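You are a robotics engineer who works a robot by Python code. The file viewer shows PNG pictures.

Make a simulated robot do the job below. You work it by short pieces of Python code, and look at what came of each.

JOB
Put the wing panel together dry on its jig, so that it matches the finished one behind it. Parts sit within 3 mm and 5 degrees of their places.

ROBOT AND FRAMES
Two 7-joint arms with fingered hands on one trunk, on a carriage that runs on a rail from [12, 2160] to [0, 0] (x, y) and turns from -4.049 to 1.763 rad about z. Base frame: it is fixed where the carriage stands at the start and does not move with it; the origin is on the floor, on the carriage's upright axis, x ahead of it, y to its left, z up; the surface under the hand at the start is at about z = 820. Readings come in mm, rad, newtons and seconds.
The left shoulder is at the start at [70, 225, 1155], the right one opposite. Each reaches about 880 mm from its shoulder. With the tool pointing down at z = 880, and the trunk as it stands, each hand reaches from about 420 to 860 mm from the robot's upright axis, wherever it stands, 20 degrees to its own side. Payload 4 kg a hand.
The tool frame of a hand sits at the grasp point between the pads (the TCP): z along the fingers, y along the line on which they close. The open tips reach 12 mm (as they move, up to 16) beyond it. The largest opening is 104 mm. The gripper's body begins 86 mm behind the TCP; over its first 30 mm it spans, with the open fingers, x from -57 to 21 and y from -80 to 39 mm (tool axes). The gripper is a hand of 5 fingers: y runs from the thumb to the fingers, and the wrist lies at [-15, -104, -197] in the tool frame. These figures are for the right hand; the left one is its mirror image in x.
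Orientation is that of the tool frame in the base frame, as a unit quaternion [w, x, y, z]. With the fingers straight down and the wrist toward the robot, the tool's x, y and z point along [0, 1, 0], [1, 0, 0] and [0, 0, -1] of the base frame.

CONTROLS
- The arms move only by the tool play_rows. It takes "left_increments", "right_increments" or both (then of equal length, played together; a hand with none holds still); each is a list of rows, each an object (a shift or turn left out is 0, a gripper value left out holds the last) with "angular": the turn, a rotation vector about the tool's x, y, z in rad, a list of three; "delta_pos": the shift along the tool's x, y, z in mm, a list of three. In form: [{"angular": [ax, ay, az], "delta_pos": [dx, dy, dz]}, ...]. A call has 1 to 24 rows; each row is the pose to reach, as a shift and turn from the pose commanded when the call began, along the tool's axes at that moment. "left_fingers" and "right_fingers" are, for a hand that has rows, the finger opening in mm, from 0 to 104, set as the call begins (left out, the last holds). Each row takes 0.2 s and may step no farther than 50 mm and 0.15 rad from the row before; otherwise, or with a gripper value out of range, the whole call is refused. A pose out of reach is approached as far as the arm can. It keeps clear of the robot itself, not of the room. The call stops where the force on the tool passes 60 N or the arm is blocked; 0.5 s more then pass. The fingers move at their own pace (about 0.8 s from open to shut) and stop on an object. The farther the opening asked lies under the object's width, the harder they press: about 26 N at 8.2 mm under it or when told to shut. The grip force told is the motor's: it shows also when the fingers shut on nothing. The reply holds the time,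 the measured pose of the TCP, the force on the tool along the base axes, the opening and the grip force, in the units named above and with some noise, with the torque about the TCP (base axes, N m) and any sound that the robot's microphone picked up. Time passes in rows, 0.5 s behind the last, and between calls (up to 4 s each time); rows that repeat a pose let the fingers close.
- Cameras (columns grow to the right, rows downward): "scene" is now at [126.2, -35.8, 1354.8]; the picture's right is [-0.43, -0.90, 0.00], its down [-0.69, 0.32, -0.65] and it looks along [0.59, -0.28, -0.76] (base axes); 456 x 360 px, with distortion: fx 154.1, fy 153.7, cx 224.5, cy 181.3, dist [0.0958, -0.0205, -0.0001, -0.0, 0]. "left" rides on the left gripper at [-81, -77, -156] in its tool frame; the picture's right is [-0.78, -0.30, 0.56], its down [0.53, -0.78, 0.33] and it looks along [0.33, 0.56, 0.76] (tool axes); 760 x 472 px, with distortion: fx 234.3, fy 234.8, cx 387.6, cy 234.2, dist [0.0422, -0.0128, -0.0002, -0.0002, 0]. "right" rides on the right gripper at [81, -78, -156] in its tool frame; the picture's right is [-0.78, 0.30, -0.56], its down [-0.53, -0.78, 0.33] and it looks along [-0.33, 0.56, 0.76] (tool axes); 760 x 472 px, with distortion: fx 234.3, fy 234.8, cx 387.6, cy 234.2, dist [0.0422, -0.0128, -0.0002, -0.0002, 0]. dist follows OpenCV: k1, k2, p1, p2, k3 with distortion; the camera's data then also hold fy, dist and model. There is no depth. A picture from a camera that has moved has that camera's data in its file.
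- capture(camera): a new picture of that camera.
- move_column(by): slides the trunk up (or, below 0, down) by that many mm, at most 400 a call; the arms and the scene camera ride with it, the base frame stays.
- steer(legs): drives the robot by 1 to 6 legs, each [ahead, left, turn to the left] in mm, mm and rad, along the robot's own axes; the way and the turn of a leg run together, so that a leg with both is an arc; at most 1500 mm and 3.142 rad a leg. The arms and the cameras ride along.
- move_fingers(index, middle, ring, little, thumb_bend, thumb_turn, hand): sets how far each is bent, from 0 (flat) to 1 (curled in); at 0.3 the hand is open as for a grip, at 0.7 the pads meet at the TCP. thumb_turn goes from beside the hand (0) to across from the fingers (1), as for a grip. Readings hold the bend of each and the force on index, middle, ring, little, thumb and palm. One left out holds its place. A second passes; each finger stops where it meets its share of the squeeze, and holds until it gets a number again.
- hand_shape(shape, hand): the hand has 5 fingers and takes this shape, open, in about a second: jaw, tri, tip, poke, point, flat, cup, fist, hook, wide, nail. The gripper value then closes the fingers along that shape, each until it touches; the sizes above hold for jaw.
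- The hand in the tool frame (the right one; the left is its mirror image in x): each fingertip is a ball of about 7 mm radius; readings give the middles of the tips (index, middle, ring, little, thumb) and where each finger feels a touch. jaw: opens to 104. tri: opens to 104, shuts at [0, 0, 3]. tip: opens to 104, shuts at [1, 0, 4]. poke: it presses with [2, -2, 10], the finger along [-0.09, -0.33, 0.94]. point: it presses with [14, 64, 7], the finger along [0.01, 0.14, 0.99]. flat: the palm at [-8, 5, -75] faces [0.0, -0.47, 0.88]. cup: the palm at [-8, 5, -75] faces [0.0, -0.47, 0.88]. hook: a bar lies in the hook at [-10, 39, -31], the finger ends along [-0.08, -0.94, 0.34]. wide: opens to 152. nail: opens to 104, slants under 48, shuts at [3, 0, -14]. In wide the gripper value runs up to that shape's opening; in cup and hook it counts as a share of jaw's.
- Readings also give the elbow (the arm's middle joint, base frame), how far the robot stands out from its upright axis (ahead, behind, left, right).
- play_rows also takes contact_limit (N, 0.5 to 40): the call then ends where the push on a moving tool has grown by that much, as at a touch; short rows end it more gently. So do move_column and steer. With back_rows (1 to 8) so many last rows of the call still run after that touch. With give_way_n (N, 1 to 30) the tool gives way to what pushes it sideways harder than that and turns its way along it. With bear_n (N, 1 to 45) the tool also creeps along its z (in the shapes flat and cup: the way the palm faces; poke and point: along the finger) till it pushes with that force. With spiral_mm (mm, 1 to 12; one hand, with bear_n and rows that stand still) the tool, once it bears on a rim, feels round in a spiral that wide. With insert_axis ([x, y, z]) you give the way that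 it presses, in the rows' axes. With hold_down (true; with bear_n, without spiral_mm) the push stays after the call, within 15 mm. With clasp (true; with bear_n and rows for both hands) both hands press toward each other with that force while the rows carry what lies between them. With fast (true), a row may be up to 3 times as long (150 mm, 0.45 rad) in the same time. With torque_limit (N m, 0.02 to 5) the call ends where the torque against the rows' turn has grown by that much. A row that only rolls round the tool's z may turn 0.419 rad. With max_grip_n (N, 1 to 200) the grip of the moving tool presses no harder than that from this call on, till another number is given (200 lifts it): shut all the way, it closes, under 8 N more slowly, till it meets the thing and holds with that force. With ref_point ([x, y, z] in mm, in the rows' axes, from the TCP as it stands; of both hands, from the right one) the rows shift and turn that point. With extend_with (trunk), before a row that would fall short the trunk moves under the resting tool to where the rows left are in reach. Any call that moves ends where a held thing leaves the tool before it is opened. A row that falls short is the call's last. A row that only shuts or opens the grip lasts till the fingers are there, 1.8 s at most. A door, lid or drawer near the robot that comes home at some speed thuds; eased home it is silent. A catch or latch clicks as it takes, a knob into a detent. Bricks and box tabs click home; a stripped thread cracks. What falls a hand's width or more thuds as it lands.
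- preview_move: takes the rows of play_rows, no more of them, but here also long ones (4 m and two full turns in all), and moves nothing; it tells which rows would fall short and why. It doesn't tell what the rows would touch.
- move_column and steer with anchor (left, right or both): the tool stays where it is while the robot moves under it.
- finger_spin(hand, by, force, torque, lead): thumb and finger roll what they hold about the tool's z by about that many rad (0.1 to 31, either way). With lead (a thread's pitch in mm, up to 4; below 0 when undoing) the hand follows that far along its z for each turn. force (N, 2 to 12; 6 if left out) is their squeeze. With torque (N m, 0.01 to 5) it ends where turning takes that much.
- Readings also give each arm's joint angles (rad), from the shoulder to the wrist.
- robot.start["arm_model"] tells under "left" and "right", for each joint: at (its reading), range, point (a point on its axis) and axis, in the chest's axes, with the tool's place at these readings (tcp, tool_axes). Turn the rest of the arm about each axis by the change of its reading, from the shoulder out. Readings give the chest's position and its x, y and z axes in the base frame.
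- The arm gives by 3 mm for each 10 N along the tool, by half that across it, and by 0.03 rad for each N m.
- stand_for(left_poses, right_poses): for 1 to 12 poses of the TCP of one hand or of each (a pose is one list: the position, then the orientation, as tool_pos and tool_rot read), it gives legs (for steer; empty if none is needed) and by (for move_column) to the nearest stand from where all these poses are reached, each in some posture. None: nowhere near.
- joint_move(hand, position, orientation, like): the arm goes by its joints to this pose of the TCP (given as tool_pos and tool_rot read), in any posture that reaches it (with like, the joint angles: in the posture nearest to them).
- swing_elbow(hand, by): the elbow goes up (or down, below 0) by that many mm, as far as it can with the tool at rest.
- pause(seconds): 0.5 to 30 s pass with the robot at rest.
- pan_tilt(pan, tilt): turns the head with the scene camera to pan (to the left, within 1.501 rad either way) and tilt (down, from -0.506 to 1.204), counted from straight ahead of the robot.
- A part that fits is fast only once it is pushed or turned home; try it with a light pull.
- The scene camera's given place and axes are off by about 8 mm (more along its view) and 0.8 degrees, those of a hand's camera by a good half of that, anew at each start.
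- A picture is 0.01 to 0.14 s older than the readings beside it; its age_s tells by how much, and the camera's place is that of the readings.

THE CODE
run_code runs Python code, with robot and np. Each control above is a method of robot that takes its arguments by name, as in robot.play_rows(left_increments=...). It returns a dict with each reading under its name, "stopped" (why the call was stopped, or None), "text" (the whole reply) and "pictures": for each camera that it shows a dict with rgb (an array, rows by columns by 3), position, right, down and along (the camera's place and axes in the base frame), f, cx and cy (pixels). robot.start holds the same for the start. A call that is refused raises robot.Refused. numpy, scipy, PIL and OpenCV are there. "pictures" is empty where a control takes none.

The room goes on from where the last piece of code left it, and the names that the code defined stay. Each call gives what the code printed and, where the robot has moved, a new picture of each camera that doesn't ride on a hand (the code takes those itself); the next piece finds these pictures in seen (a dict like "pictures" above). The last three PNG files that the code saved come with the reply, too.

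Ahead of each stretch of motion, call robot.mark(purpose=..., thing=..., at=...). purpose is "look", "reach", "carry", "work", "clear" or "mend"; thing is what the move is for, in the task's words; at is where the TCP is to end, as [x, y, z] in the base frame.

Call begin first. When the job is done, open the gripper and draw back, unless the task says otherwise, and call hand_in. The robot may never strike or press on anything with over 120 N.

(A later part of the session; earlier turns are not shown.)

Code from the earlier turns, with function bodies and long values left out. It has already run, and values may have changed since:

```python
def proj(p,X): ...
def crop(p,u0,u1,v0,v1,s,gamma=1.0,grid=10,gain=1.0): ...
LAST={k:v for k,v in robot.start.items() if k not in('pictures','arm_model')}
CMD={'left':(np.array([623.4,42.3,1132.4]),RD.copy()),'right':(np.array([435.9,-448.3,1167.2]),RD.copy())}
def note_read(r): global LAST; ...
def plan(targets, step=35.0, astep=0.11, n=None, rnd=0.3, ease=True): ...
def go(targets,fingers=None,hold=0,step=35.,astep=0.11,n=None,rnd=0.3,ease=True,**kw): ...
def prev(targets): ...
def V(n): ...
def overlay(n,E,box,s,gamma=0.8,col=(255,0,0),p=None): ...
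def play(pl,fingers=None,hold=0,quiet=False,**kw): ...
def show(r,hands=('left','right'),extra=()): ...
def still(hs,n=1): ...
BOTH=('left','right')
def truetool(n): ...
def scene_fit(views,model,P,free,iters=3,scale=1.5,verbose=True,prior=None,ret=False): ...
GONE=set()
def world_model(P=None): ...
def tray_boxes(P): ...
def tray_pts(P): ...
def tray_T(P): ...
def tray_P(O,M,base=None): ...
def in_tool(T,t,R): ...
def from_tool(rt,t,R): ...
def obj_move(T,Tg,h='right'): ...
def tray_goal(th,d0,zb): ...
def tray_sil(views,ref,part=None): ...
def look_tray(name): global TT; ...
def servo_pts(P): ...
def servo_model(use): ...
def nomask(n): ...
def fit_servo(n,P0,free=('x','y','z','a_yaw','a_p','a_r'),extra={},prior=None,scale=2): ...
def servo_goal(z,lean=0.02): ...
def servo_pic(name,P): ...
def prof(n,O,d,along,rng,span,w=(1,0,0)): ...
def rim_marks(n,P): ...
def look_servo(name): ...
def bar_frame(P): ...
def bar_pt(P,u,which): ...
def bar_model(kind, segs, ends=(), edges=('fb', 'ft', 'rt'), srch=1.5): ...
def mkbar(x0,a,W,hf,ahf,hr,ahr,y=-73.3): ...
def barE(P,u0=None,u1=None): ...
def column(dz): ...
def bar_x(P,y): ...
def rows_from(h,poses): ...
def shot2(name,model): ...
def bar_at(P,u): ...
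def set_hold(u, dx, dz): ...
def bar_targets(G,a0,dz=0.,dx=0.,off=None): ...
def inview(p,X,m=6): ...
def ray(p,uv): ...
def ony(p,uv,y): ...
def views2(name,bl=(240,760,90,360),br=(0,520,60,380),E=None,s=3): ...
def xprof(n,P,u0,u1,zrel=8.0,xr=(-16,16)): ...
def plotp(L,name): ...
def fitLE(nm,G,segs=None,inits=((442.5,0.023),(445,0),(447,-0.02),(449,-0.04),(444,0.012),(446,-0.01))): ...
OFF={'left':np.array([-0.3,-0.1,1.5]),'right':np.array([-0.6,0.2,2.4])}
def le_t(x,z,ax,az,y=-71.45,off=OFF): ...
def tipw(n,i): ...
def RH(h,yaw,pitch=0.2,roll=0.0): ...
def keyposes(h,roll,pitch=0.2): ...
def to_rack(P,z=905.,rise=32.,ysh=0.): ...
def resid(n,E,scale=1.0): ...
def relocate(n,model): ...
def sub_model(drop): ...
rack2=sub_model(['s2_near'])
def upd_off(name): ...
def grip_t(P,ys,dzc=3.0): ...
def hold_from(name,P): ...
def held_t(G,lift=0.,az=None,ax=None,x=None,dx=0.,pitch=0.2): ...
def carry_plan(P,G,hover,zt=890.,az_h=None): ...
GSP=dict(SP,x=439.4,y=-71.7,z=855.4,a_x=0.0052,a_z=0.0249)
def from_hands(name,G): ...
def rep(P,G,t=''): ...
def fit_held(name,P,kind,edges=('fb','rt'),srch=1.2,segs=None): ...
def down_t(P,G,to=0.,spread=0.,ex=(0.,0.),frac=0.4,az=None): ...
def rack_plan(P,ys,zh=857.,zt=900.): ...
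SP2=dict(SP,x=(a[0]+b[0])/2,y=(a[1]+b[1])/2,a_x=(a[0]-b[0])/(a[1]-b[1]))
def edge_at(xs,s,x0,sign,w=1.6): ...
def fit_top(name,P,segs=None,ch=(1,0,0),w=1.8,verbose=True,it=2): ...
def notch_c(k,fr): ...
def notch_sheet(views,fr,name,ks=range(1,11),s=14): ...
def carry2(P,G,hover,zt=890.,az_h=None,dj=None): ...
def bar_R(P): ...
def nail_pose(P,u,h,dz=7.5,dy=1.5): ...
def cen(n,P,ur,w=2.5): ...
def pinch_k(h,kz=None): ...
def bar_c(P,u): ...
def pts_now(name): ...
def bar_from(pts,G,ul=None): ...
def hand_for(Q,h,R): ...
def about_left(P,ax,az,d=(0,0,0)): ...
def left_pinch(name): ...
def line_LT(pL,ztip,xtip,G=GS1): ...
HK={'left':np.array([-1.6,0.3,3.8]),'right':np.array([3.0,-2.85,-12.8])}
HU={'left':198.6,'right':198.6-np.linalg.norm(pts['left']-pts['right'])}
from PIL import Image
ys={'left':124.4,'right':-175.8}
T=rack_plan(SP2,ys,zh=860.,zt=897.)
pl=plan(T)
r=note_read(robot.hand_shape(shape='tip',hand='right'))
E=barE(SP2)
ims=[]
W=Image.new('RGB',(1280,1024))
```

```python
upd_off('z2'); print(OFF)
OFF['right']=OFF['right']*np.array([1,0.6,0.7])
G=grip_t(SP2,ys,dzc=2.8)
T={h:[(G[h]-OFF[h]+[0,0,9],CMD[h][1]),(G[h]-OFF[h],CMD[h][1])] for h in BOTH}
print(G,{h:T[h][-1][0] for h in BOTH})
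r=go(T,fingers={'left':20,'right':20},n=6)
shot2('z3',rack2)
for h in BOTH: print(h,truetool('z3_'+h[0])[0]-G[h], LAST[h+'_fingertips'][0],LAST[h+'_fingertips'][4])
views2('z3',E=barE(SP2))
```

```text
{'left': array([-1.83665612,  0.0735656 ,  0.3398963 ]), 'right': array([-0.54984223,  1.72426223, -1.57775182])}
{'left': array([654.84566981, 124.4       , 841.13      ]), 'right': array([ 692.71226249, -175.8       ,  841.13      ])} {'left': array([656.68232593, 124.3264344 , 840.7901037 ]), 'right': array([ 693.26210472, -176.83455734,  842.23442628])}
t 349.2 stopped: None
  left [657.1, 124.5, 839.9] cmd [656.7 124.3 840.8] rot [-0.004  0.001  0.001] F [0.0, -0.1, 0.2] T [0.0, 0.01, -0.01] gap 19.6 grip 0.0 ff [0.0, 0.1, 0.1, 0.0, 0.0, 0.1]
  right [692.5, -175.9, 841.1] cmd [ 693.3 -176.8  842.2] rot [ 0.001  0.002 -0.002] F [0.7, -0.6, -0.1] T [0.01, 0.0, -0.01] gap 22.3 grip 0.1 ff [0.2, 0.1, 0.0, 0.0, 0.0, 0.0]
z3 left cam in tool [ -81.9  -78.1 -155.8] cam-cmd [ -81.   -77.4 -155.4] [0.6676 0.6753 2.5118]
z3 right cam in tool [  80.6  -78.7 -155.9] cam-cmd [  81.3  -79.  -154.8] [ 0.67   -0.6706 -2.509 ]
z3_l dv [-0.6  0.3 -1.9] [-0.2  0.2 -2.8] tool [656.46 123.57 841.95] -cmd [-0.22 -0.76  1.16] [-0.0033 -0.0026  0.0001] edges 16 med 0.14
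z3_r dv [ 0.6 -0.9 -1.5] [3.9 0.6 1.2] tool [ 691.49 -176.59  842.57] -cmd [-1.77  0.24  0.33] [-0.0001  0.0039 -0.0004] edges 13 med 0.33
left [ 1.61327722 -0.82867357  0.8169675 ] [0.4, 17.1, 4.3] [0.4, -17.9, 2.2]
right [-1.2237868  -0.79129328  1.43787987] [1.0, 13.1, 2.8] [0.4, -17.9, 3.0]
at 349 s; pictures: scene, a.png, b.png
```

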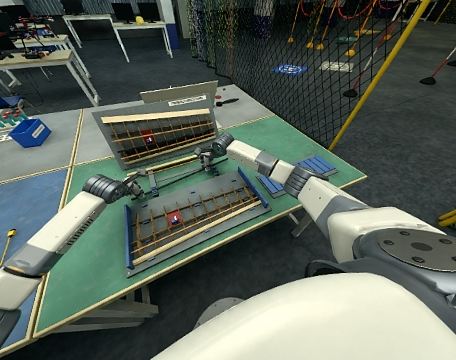

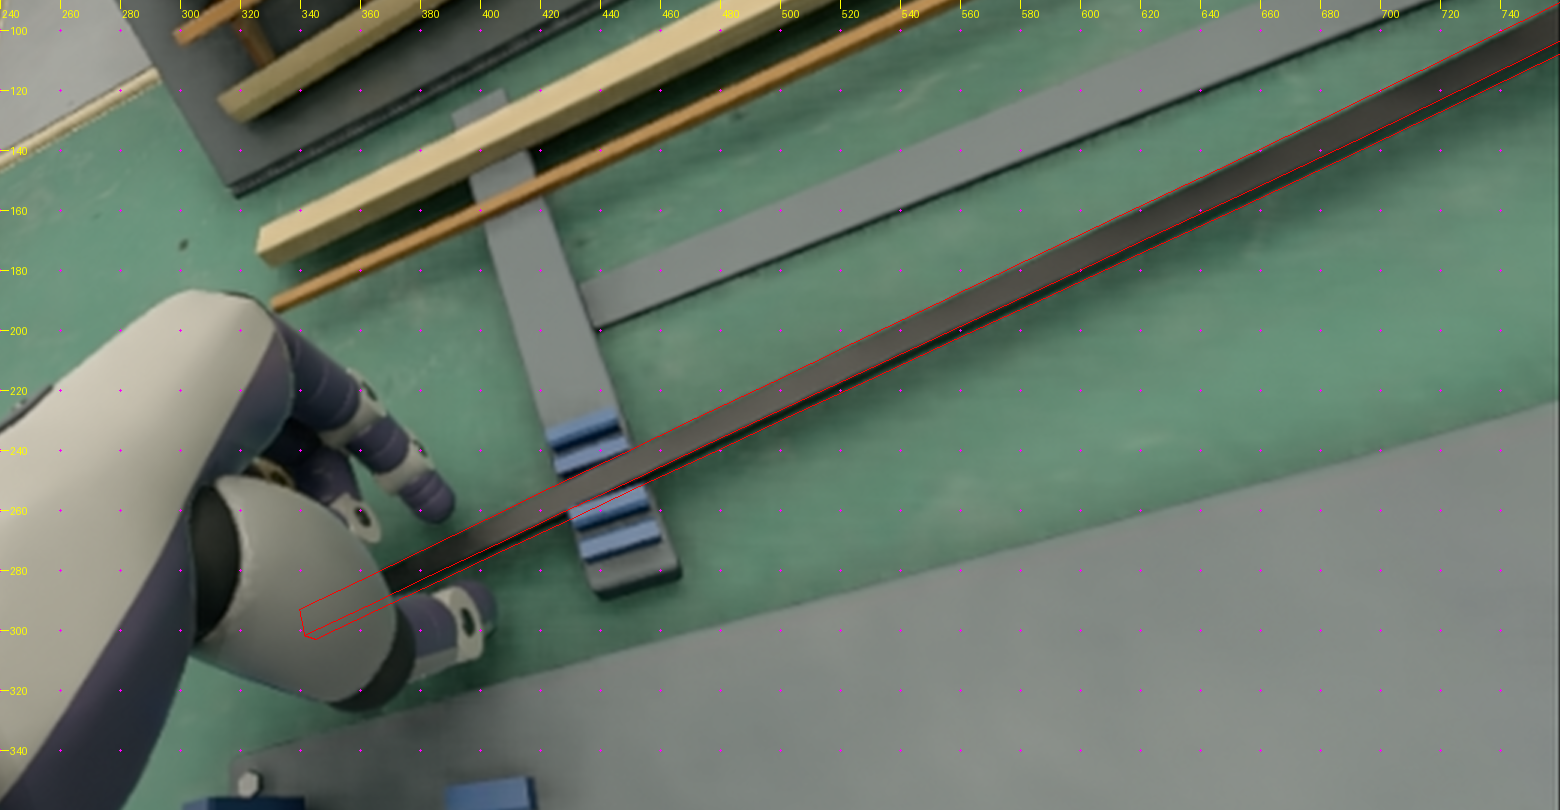

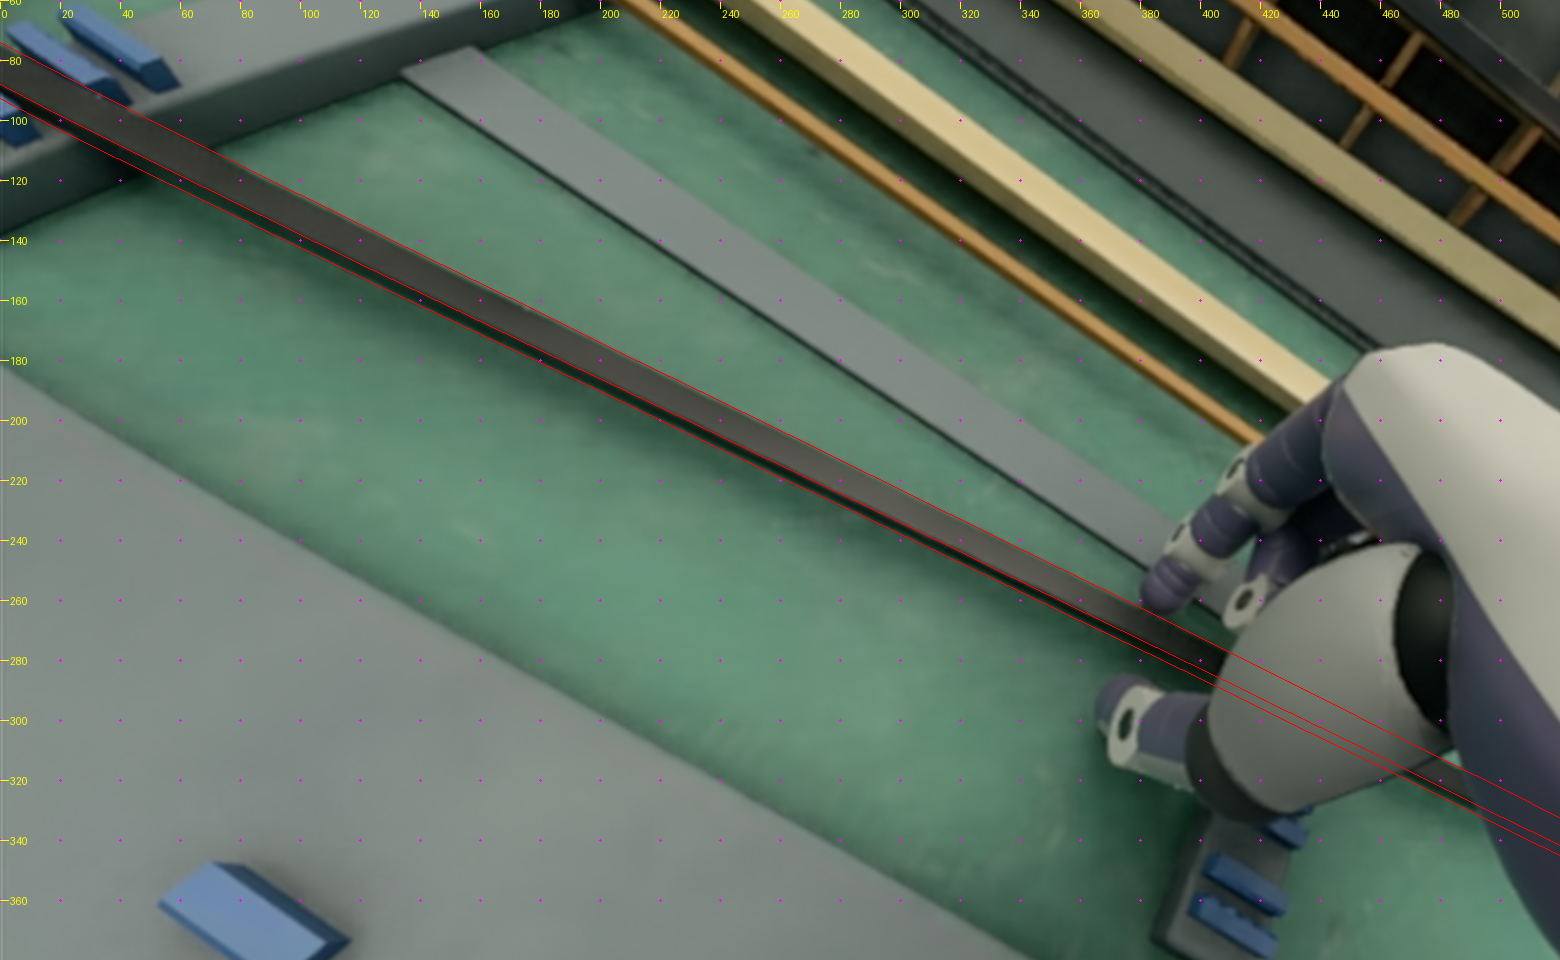

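```python
for i in range(3):
    shot2('z3%d'%i,rack2)
    for h in BOTH: print('   ->',h,(truetool('z3%d_'%i+h[0])[0]-G[h]).round(2))
```

```text
z30 left cam in tool [ -81.9  -78.1 -155.8] cam-cmd [ -81.   -77.4 -155.4] [0.6676 0.6753 2.5118]
z30 right cam in tool [  80.6  -78.7 -155.9] cam-cmd [  81.3  -79.  -154.8] [ 0.67   -0.6706 -2.509 ]
z30_l dv [-0.6  0.3 -1.9] [-0.2  0.1 -2.8] tool [656.46 123.58 841.95] -cmd [-0.22 -0.75  1.16] [-0.0033 -0.0026  0.    ] edges 16 med 0.14
z30_r dv [ 0.7 -0.9 -1.5] [4.  0.9 1.2] tool [ 691.49 -176.68  842.59] -cmd [-1.77  0.16  0.36] [ 0.      0.0042 -0.0004] edges 13 med 0.32
   -> left [ 1.62 -0.82  0.82]
   -> right [-1.22 -0.88  1.46]
z31 left cam in tool [ -81.9  -78.1 -155.8] cam-cmd [ -81.   -77.4 -155.4] [0.6676 0.6753 2.5118]
z31 right cam in tool [  80.6  -78.7 -155.9] cam-cmd [  81.3  -79.  -154.8] [ 0.67   -0.6706 -2.509 ]
z31_l dv [-0.6  0.3 -2. ] [-0.1  0.2 -2.8] tool [656.46 123.57 841.97] -cmd [-0.22 -0.76  1.18] [-0.0033 -0.0026  0.0001] edges 16 med 0.14
z31_r dv [ 0.7 -0.9 -1.5] [4.  0.9 1.2] tool [ 691.5  -176.67  842.58] -cmd [-1.76  0.16  0.35] [ 0.0001  0.0042 -0.0003] edges 13 med 0.33
   -> left [ 1.61 -0.83  0.84]
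   -> right [-1.21 -0.87  1.45]
z32 left cam in tool [ -81.9  -78.1 -155.8] cam-cmd [ -81.   -77.4 -155.4] [0.6676 0.6753 2.5118]
z32 right cam in tool [  80.6  -78.7 -155.9] cam-cmd [  81.3  -79.  -154.8] [ 0.67   -0.6706 -2.509 ]
z32_l dv [-0.6  0.3 -1.9] [-0.2  0.2 -2.8] tool [656.46 123.57 841.95] -cmd [-0.22 -0.76  1.16] [-0.0033 -0.0026  0.0001] edges 16 med 0.14
z32_r dv [ 0.7 -0.9 -1.5] [4.  0.9 1.2] tool [ 691.5  -176.65  842.58] -cmd [-1.76  0.19  0.34] [ 0.      0.0042 -0.0003] edges 13 med 0.32
   -> left [ 1.61 -0.83  0.82]
   -> right [-1.21 -0.85  1.45]
at 349 s; pictures: none, as the robot has not moved
```

```python
T={'left':[(CMD['left'][0]+[-1.0,0.3,-0.7],CMD['left'][1])],'right':[(CMD['right'][0]+[1.2,0.3,-1.2],CMD['right'][1])]}
r=go(T,fingers={'left':15,'right':16},n=2)
r=play(still(BOTH,4),fingers={'left':0,'right':0},max_grip_n=7.8)
for h in BOTH: print(h,r[h+'_fingertips'][0],r[h+'_fingertips'][4],r.get(h+'_touch'))
shot2('z4',rack2)
for h in BOTH: print('   ->',h,(truetool('z4_'+h[0])[0]-G[h]).round(2))
views2('z4',E=barE(SP2))
```

```text
t 350.6 stopped: None
  left [655.4, 125.5, 840.0] cmd [655.7 124.6 840.1] rot [-0.004  0.001  0.001] F [0.4, 0.1, 0.2] T [-0.01, 0.01, -0.01] gap 12.5 grip 0.0 ff [0.0, 0.0, 0.0, 0.0, 0.0, 0.1]
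  right [693.9, -174.6, 842.0] cmd [ 694.5 -176.5  841. ] rot [ 0.001  0.002 -0.002] F [0.1, 0.4, -0.7] T [-0.03, 0.01, -0.02] gap 15.6 grip 0.2 ff [0.0, 0.1, 0.1, 0.0, 0.0, 0.0]
t 352.5 stopped: None
  left [656.5, 124.2, 839.4] cmd [655.7 124.6 840.1] rot [-0.004  0.001  0.001] F [-0.4, -0.3, 0.1] T [0.01, 0.01, 0.0] gap 5.0 grip 8.0 ff [7.0, 0.0, 0.0, 0.0, 7.5, 0.0]
  right [693.9, -174.8, 842.0] cmd [ 694.5 -176.5  841. ] rot [ 0.001  0.002 -0.002] F [0.7, -0.9, 0.2] T [0.0, 0.03, -0.03] gap 4.8 grip 7.9 ff [7.0, 0.1, 0.0, 0.0, 7.1, 0.0]
  * left_mean force [-0.25, -0.2, 0.11]
  * left_touch [[-0.9, 4.0, 4.0], None, None, None, [-0.3, -4.0, 3.4]]
  * right_mean force [-0.28, 0.14, 0.15]
  * right_touch [[1.9, 4.3, 3.6], None, None, None, [0.6, -4.4, 2.9]]
left [-0.7, 9.8, 3.2] [0.1, -9.9, 2.5] [[-0.9, 4.0, 4.0], None, None, None, [-0.3, -4.0, 3.4]]
right [1.9, 7.4, 3.9] [0.5, -10.1, 2.9] [[1.9, 4.3, 3.6], None, None, None, [0.6, -4.4, 2.9]]
z4 left cam in tool [ -80.5  -78.4 -155.3] cam-cmd [ -80.3  -77.3 -154.9] [0.67   0.6745 2.5106]
z4 right cam in tool [  80.1  -79.3 -154.7] cam-cmd [  81.9  -79.3 -155.5] [ 0.6719 -0.671  -2.5104]
z4_l dv [ 0.3 -0.2 -2.2] [-0.8 -0.4 -1.1] tool [655.56 123.58 840.81] -cmd [-0.12 -1.05  0.72] [-0.0028 -0.0031  0.0007] edges 16 med 0.16
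z4_r dv [ 0.6 -1.2 -0.9] [3.4 1.4 2. ] tool [ 692.82 -175.92  841.83] -cmd [-1.65  0.61  0.79] [-0.0003  0.0037 -0.0013] edges 13 med 0.32
   -> left [ 0.71 -0.82 -0.32]
   -> right [ 0.1  -0.12  0.7 ]
at 353 s; pictures: scene, a.png, b.png
```

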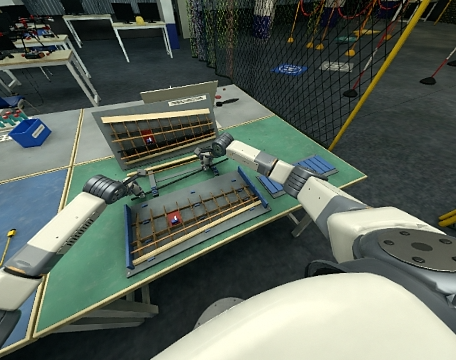

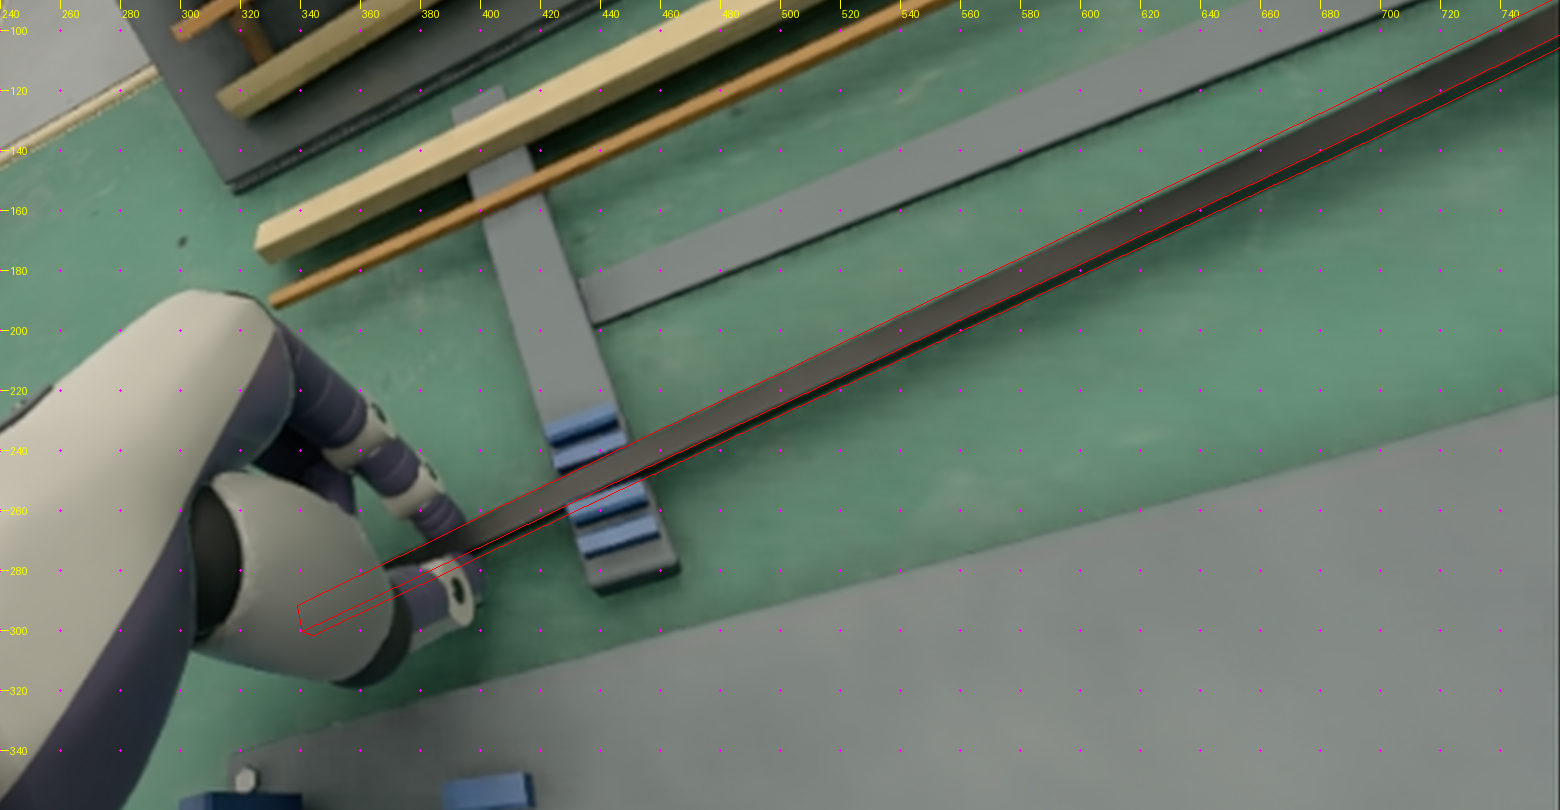

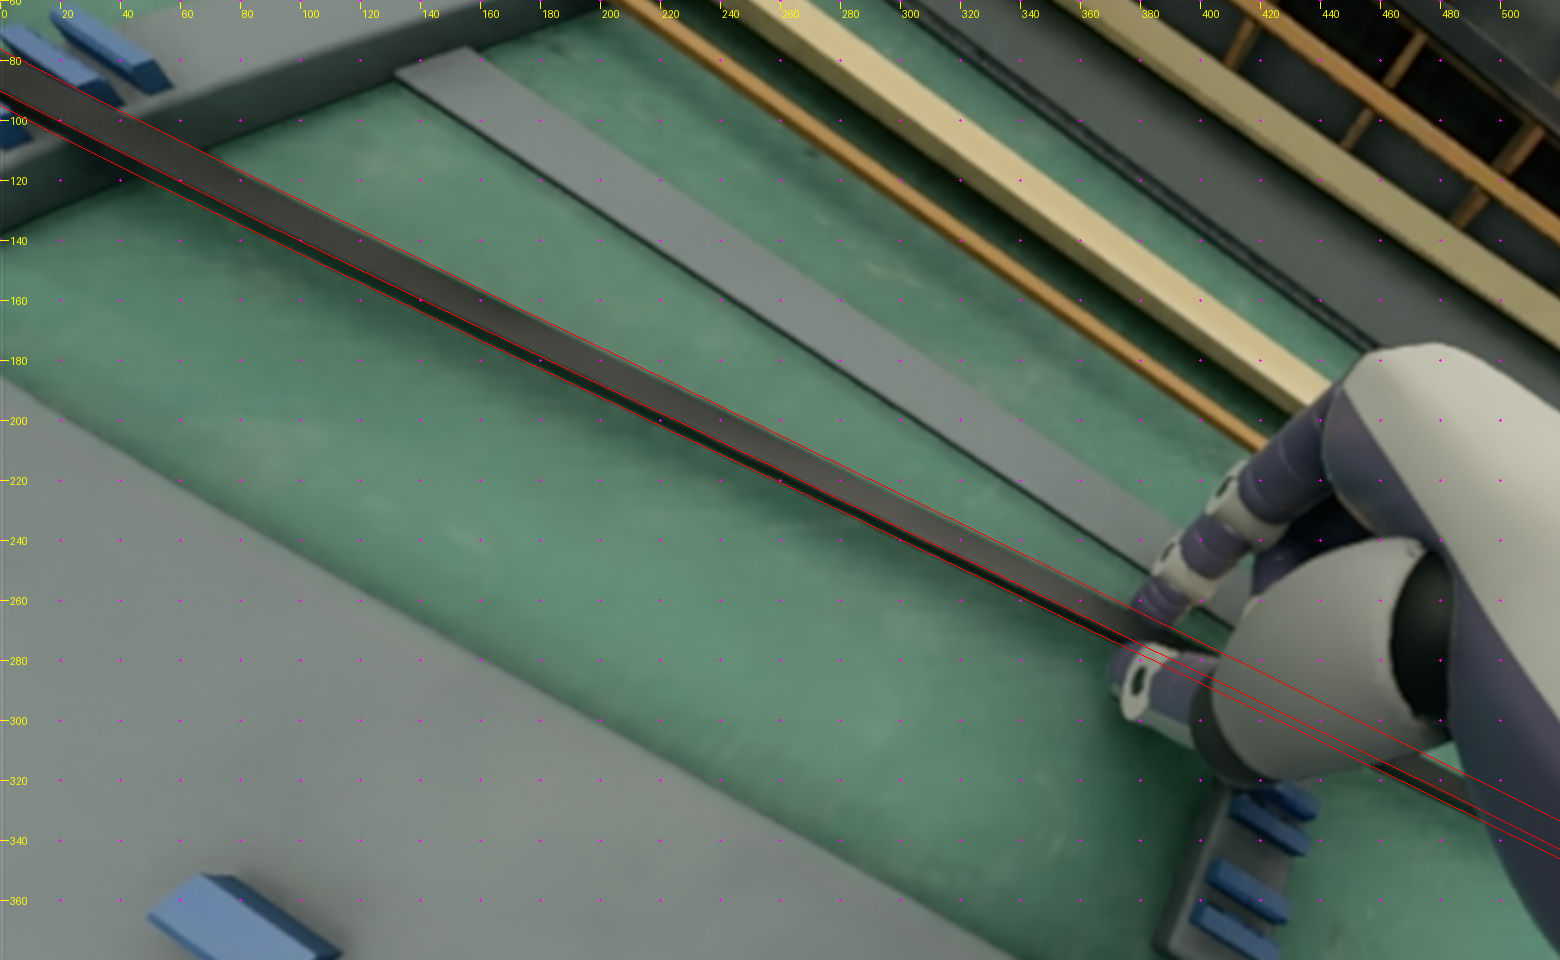

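```python
def set_hold(name,P):
    O,ex,ey,ez=bar_frame(P)
    for h in BOTH:
        t,R=truetool(name+'_'+h[0]); tc=LAST[h+'_touch']; k=(np.array(tc[0])+np.array(tc[4]))/2
        u=(t+R@k-O)@ey; HU[h]=float(u); HK[h]=R.T@(bar_c(P,u)-t); OFF[h]=t-CMD[h][0]
        HR[h]=bar_R(P).T@CMD[h][1]
        print(h,'u %.1f'%u,'HK',HK[h].round(2),'touch mid',k.round(2),'OFF',OFF[h].round(2))
HR={}
set_hold('z4',SP2)
def hands_at(Q,off=None):
    off=off or OFF
    return {h:(bar_c(Q,HU[h])-(bar_R(Q)@HR[h])@HK[h]-off[h], bar_R(Q)@HR[h]) for h in BOTH}
def blend(a,b,f): return {h:a[h]*(1-f)+b[h]*f for h in BOTH}
OFFJ={'left':np.array([-0.6,-0.6,0.2]),'right':np.array([0.3,0.5,0.0])}
Qs=[(dict(SP2,z=SP2['z']+22),0),(dict(SP2,x=652.,y=-74.6,z=888.,a_x=-0.095),0.15),(dict(GSP,x=GSP['x']+28,z=889.,a_z=0.012),0.9),(dict(GSP,z=880.5,a_z=0.018),1.)]
W=[hands_at(Q,blend(OFF,OFFJ,f)) for Q,f in Qs]
T={h:[w[h] for w in W] for h in BOTH}
for h in BOTH: print([t[0].round(1) for t in T[h]])
pl=plan(T,step=24.); print(len(pl['left']))
d=[np.linalg.norm(a[0]-b[0]) for a,b in zip(pl['left'],pl['right'])]; print(np.round(d,2))
r=prev(pl)
```

```text
left u 199.2 HK [-0.81 -0.82  2.69] touch mid [-0.6  0.   3.7] OFF [-0.12 -1.05  0.72]
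right u -99.3 HK [1.14 0.03 3.8 ] touch mid [ 1.25 -0.05  3.25] OFF [-1.65  0.61  0.79]
[array([655.7, 124.6, 862.1]), array([634. , 126.1, 892.8]), array([469.8, 129.4, 896.6]), array([441.9, 129.3, 889.4])]
[array([ 694.5, -176.5,  863. ]), array([ 662.9, -176. ,  893.8]), array([ 466.7, -173.5,  894.2]), array([ 438.5, -173.5,  885.2])]
17
[303.65 303.64 303.6  303.5  303.41 303.21 303.04 302.91 302.82 302.76 302.75 302.79 302.86 302.94 302.93 302.91 302.9 ]
every row is in reach
left fingertips at the last pose, as now bent (base frame): [[451.0, 127.0, 885.0], [439.0, 148.0, 943.0], [436.0, 165.0, 947.0], [435.0, 177.0, 951.0], [432.0, 128.0, 886.0]]
right fingertips at the last pose, as now bent (base frame): [[446.0, -171.0, 881.0], [435.0, -195.0, 939.0], [432.0, -212.0, 942.0], [431.0, -225.0, 945.0], [428.0, -173.0, 882.0]]
at 353 s; pictures: scene
```

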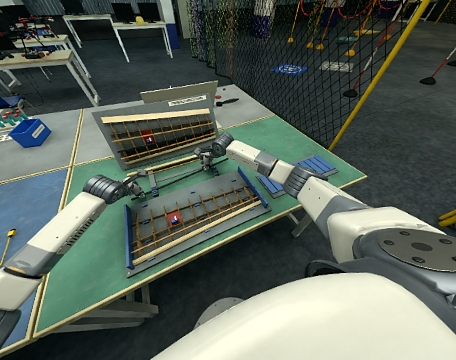

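```python
robot.mark(purpose='carry',thing='spar',at=[438.5,-173.5,859.])
r=play(pl)
for h in BOTH: print(h,r[h+'_fingertips'][0],r[h+'_fingertips'][4],r.get(h+'_touch'))
shot2('z5',world_model)
upd_off('z5')
P5=bar_from(pts_now('z5'),GSP); rep(P5,GSP,'hands')
F5=fit_held('z5',P5,'sp'); rep(F5,GSP,'fit')
views2('z5',E=barE(P5))
```

```text
t 354.2 stopped: stopped in row 7 (right hand): the held thing left the tool; the commanded pose is now the measured one
  left [634.7, 126.9, 887.6] cmd [634.7 125.9 887.6] rot [0.003 0.003 0.003] F [-0.2, 0.2, -1.2] T [-0.01, 0.03, -0.02] gap 5.0 grip 7.8 ff [7.3, 0.0, 0.0, 0.0, 7.3, 0.0]
  right [665.0, -177.3, 889.7] cmd [ 664.4 -176.   888.7] rot [ 0.001 -0.001  0.001] F [0.3, -0.4, -0.4] T [0.05, 0.03, 0.02] gap 0.0 grip 5.3 ff [0.0, 0.1, 0.0, 0.1, 0.0, 0.0]
  * left_touch [[-0.8, 4.1, 4.4], None, None, None, [-0.3, -3.6, 3.5]]
left [-0.7, 9.8, 3.2] [0.0, -9.1, 3.1] [[-0.8, 4.1, 4.4], None, None, None, [-0.3, -3.6, 3.5]]
right [1.7, 6.3, 4.3] [0.2, -6.7, 2.9] None
z5 left cam in tool [ -80.2  -78.7 -156.6] cam-cmd [ -80.   -78.  -156.7] [0.6756 0.6651 2.5098]
z5 right cam in tool [  82.2  -78.2 -155.1] cam-cmd [  80.9  -78.  -156.3] [ 0.6735 -0.6733 -2.5034]
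z5_l dv [-0.2  0.4 -1.1] [1.5 0.2 0.9] tool [632.53 127.5  888.75] -cmd [-2.16  1.56  1.1 ] [0.0023 0.0045 0.0036] edges 17 med 0.17
z5_r dv [-0.5  0.9 -0.6] [-0.   0.7  0.6] tool [ 663.85 -176.37  889.13] -cmd [-0.55 -0.35  0.41] [-0.0014 -0.003   0.0037] edges 9 med 0.12
hands dx root/tip 188.61 238.66 dz root/tip 22.3 32.6 dy -2.2
fit dx root/tip 190.77 237.19 dz root/tip 22.3 32.6 dy -2.2
at 354 s; pictures: scene, a.png, b.png
```

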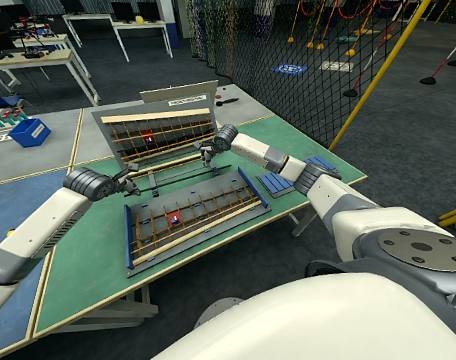

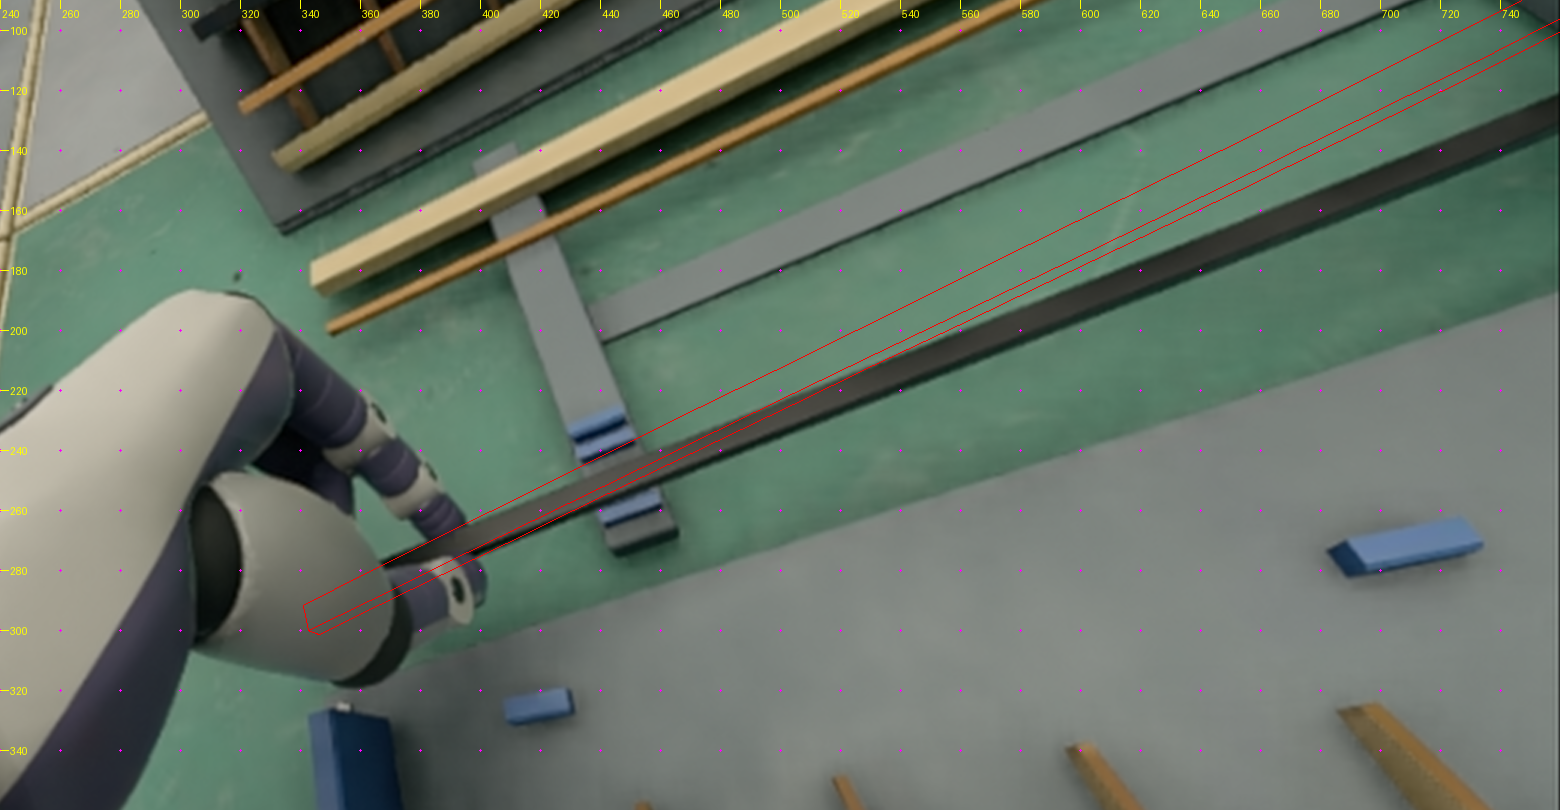

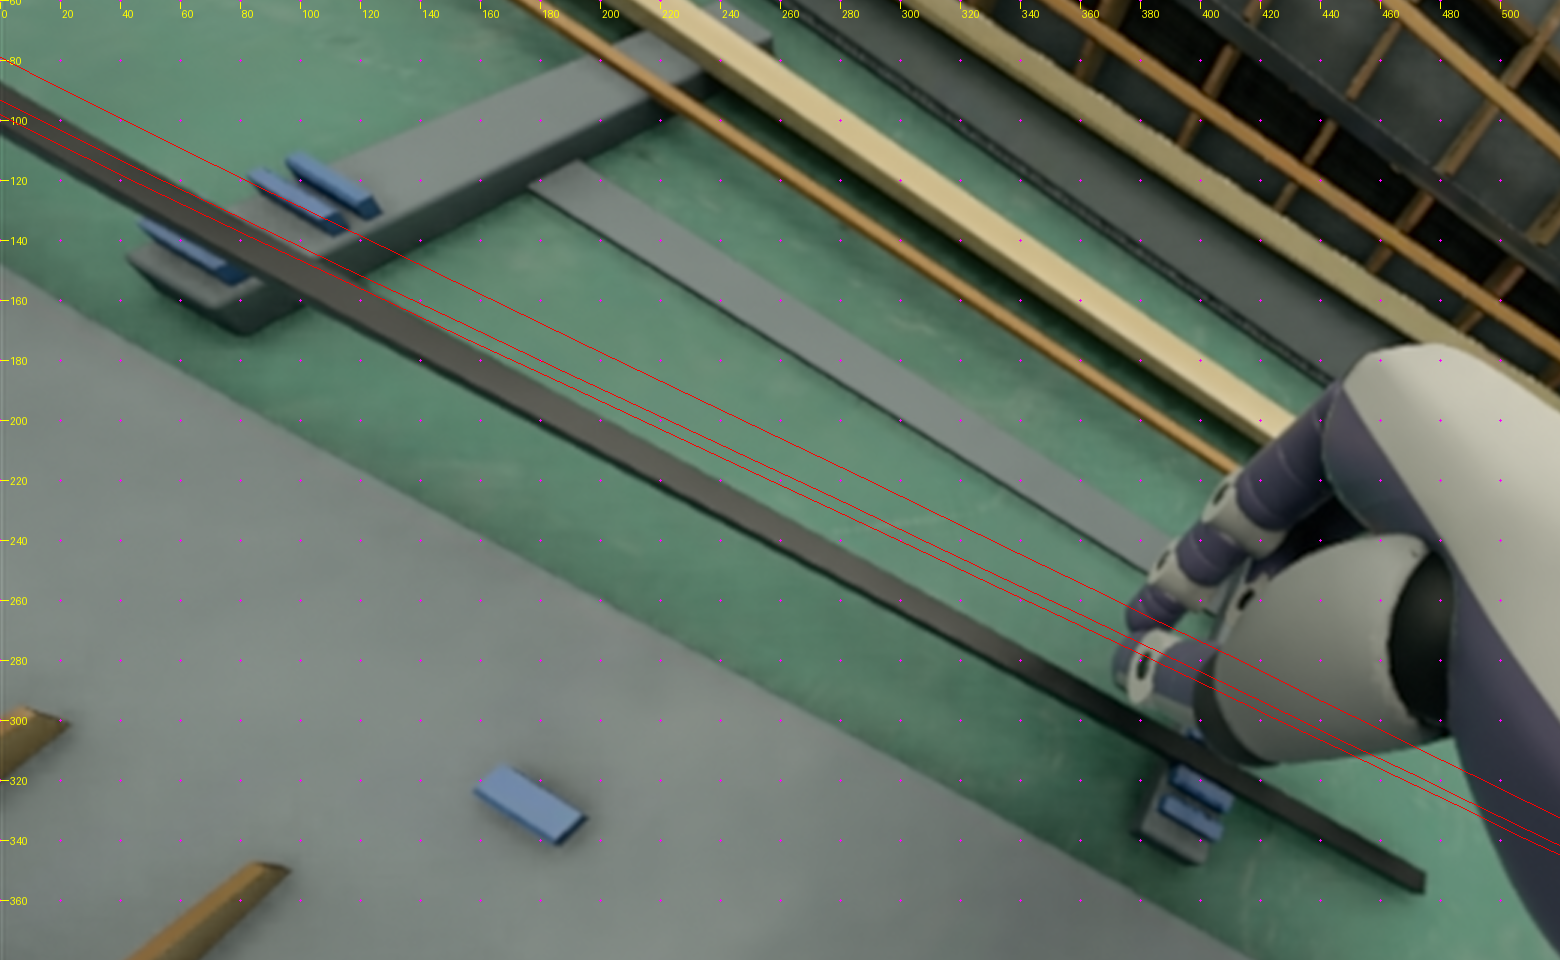

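```python
shot2('z6',rack2)
print(LAST['left_touch'], LAST['left_fingertips'])
crop(V('z6_r'),360,500,280,380,10,gamma=0.7,grid=20).save('a.png')
crop(V('z6_l'),340,460,230,310,10,gamma=0.7,grid=20).save('b.png')
```

```text
z6 left cam in tool [ -80.2  -78.7 -156.6] cam-cmd [ -80.   -78.  -156.7] [0.6756 0.6651 2.5098]
z6 right cam in tool [  82.2  -78.2 -155.1] cam-cmd [  80.9  -78.  -156.3] [ 0.6735 -0.6733 -2.5034]
z6_l dv [-0.2  1.7 -1.8] [-5.3  0.   0.4] tool [632.28 127.33 889.18] -cmd [-2.42  1.39  1.53] [ 0.0009 -0.0014  0.0005] edges 32 med 0.16
z6_r dv [-0.4  1.5 -1.4] [-3.8 -0.5 -0.8] tool [ 663.71 -176.53  889.83] -cmd [-0.7  -0.51  1.11] [-0.0001 -0.007   0.0035] edges 19 med 0.21
[[-0.8, 4.1, 4.4], None, None, None, [-0.3, -3.6, 3.5]] [[-0.7, 9.8, 3.2], [9.1, -1.9, -57.8], [25.2, -5.0, -65.3], [36.9, -4.5, -70.1], [0.0, -9.1, 3.1]]
at 354 s; pictures: a.png, b.png
```

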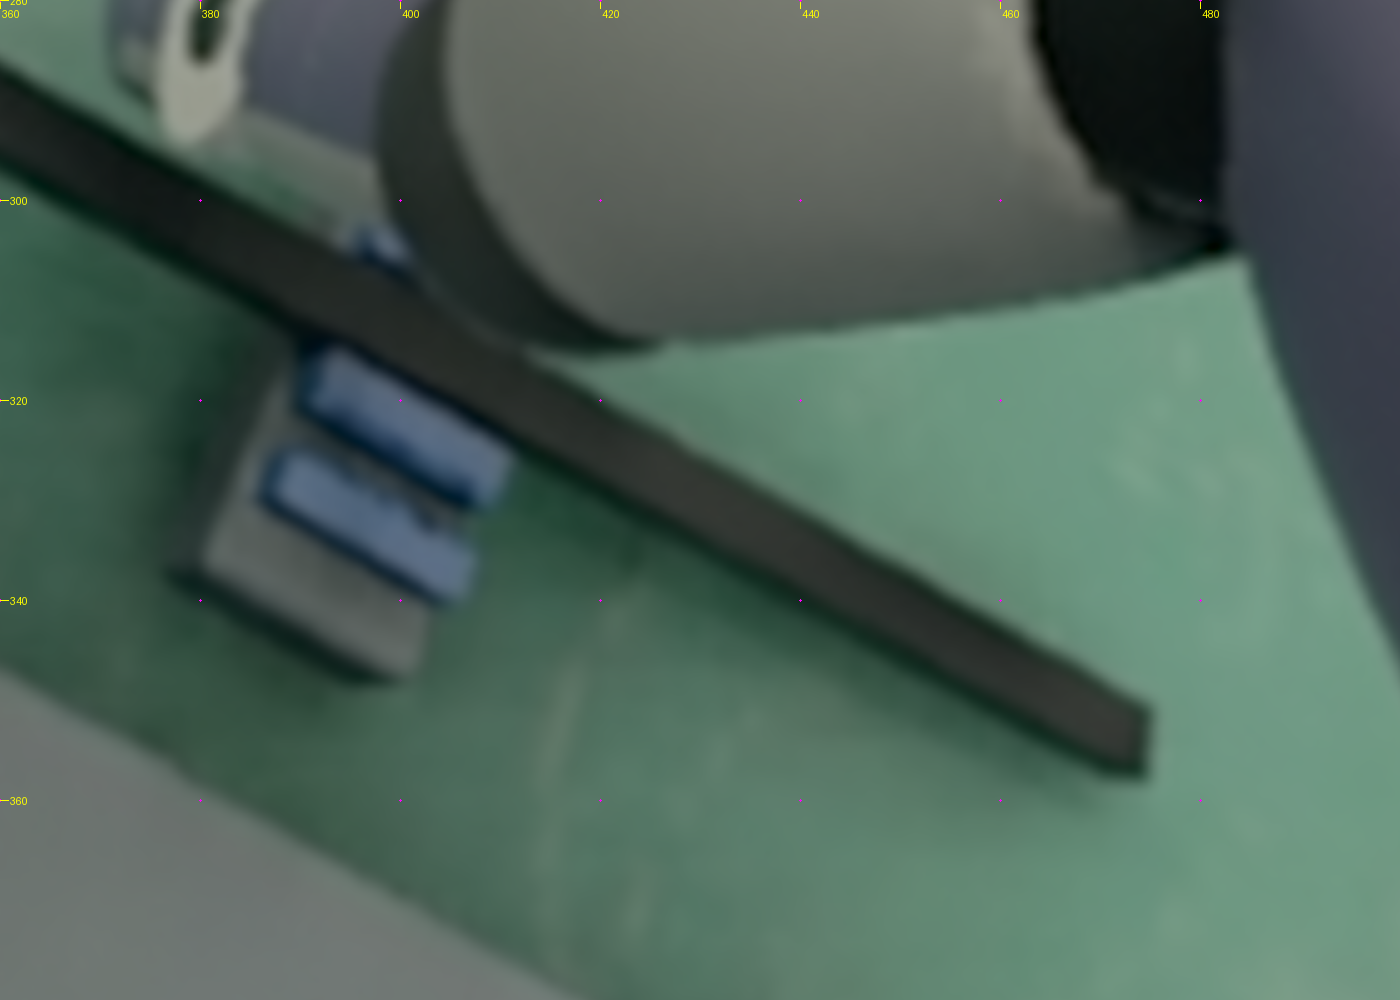

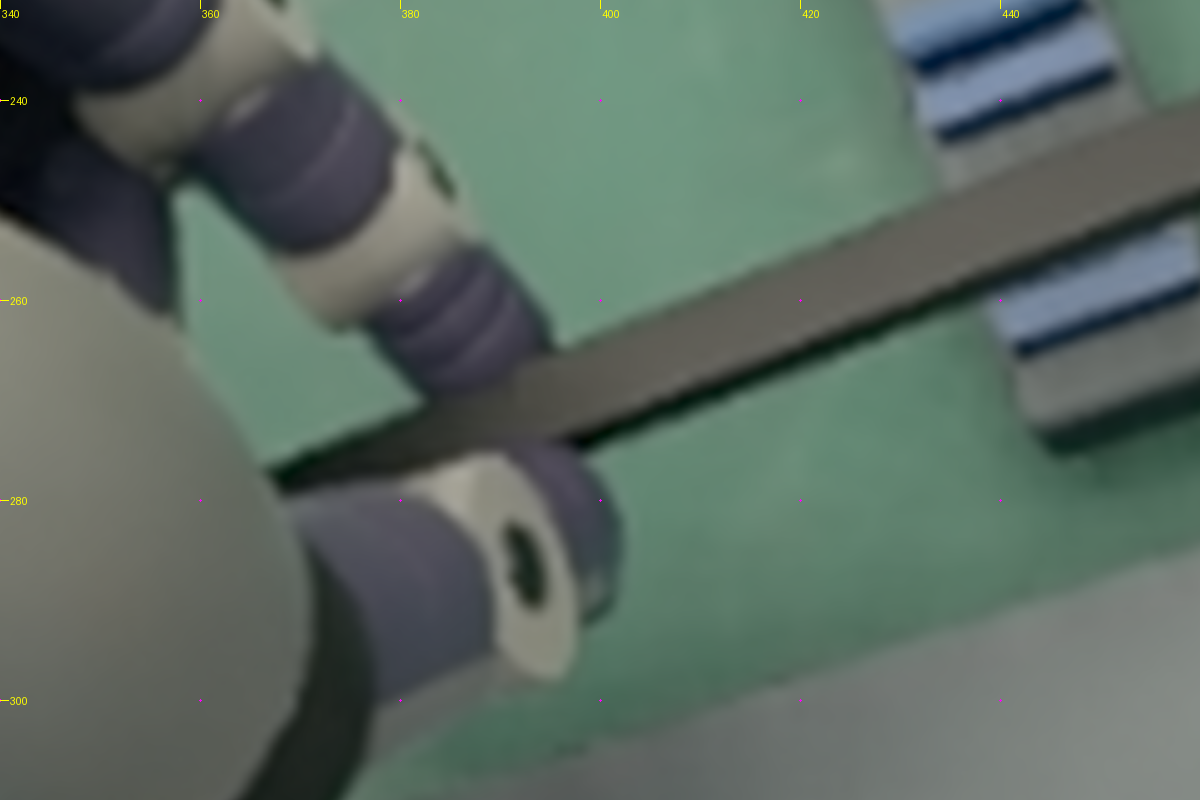

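```python
pL=pts_now('z6')['left']; print(pL)
from scipy.optimize import least_squares
def mk(ax,az,dz=0.,dx=0.,du=0.):
    P=dict(SP2,a_x=ax,a_z=az,x=0,y=0,z=0); O,ex,ey,ez=bar_frame(P); c=pL+[dx,0,dz]-ey*(HU['left']+du)-ez*3
    P.update(x=c[0],y=c[1],z=c[2]); return P
def f(v):
    P=mk(*v); e=(bar_pt(P,-P['L']/2,'ft')+bar_pt(P,-P['L']/2,'rt'))/2
    return np.ravel(proj(V('z6_r'),e))-[474.8,354.3]
s=least_squares(f,[-0.09,0.12]); P6=mk(*s.x); print(P6,s.fun)
segs={'z6_l':[(-50,0),(0,50),(50,100),(100,150),(150,185)],'z6_r':[(-240,-200),(-200,-175),(-120,-80),(-80,-30),(-30,30),(30,90),(90,140)]}
Q=dict(P6); scene_fit(list(segs),bar_model('sp',segs,edges=('fb','rt'),srch=2.0),Q,['x','a_x','z','a_z'],verbose=2)
for P in (P6,Q): print([bar_c(P,u).round(1) for u in (199.2,-99.3,-150,-247.5)])
views2('z6',E=barE(P6))
```

```text
[631.5913751  125.9351884  886.69459207]
{'x': np.float64(647.2089367171405), 'y': np.float64(-70.46235678286725), 'z': np.float64(856.8079415545051), 'a_x': np.float64(-0.07952014677170467), 'a_z': np.float64(0.13675782486208055), 'a_roll': 0.0, 'W': 8.0, 'a_W': 0.0, 'hf': 6.0, 'a_hf': 0, 'hr': 6.0, 'a_hr': 0, 'L': 495.0} [ 0. -0.]
{'x': (649.53, 0.2), 'a_x': (-0.0906, 0.002), 'z': (851.23, 0.52), 'a_z': (0.1703, 0.0053)}
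   z6_lfb0 z6_l:0.36
   z6_lrt0 z6_l:-0.10
   z6_lfb1 z6_l:0.43
   z6_lrt1 z6_l:0.02
   z6_lfb2 z6_l:0.45
   z6_lrt2 z6_l:0.11
   z6_lfb3 z6_l:0.49
   z6_lrt3 z6_l:0.07
   z6_lfb4 z6_l:0.52
   z6_lrt4 z6_l:0.10
   z6_rfb0 z6_r:-0.07
   z6_rrt0 z6_r:0.05
   z6_rfb1 z6_r:0.03
   z6_rrt1 z6_r:0.11
   z6_rfb2 z6_r:0.11
   z6_rrt2 z6_r:0.24
   z6_rfb3 z6_r:0.13
   z6_rrt3 z6_r:0.14
   z6_rfb4 z6_r:0.09
   z6_rrt4 z6_r:0.21
   z6_rfb5 z6_r:0.03
   z6_rrt5 z6_r:0.42
   z6_rfb6 z6_r:-0.07
   z6_rrt6 z6_r:0.73
[array([631.6, 125.9, 886.7]), array([ 655. , -168.9,  846.4]), array([ 659. , -219. ,  839.5]), array([ 666.7, -315.3,  826.3])]
[array([631.9, 124.6, 887.5]), array([ 658.4, -168.5,  837.6]), array([ 662.9, -218.2,  829.1]), array([ 671.6, -314. ,  812.8])]
at 354 s; pictures: a.png, b.png
```

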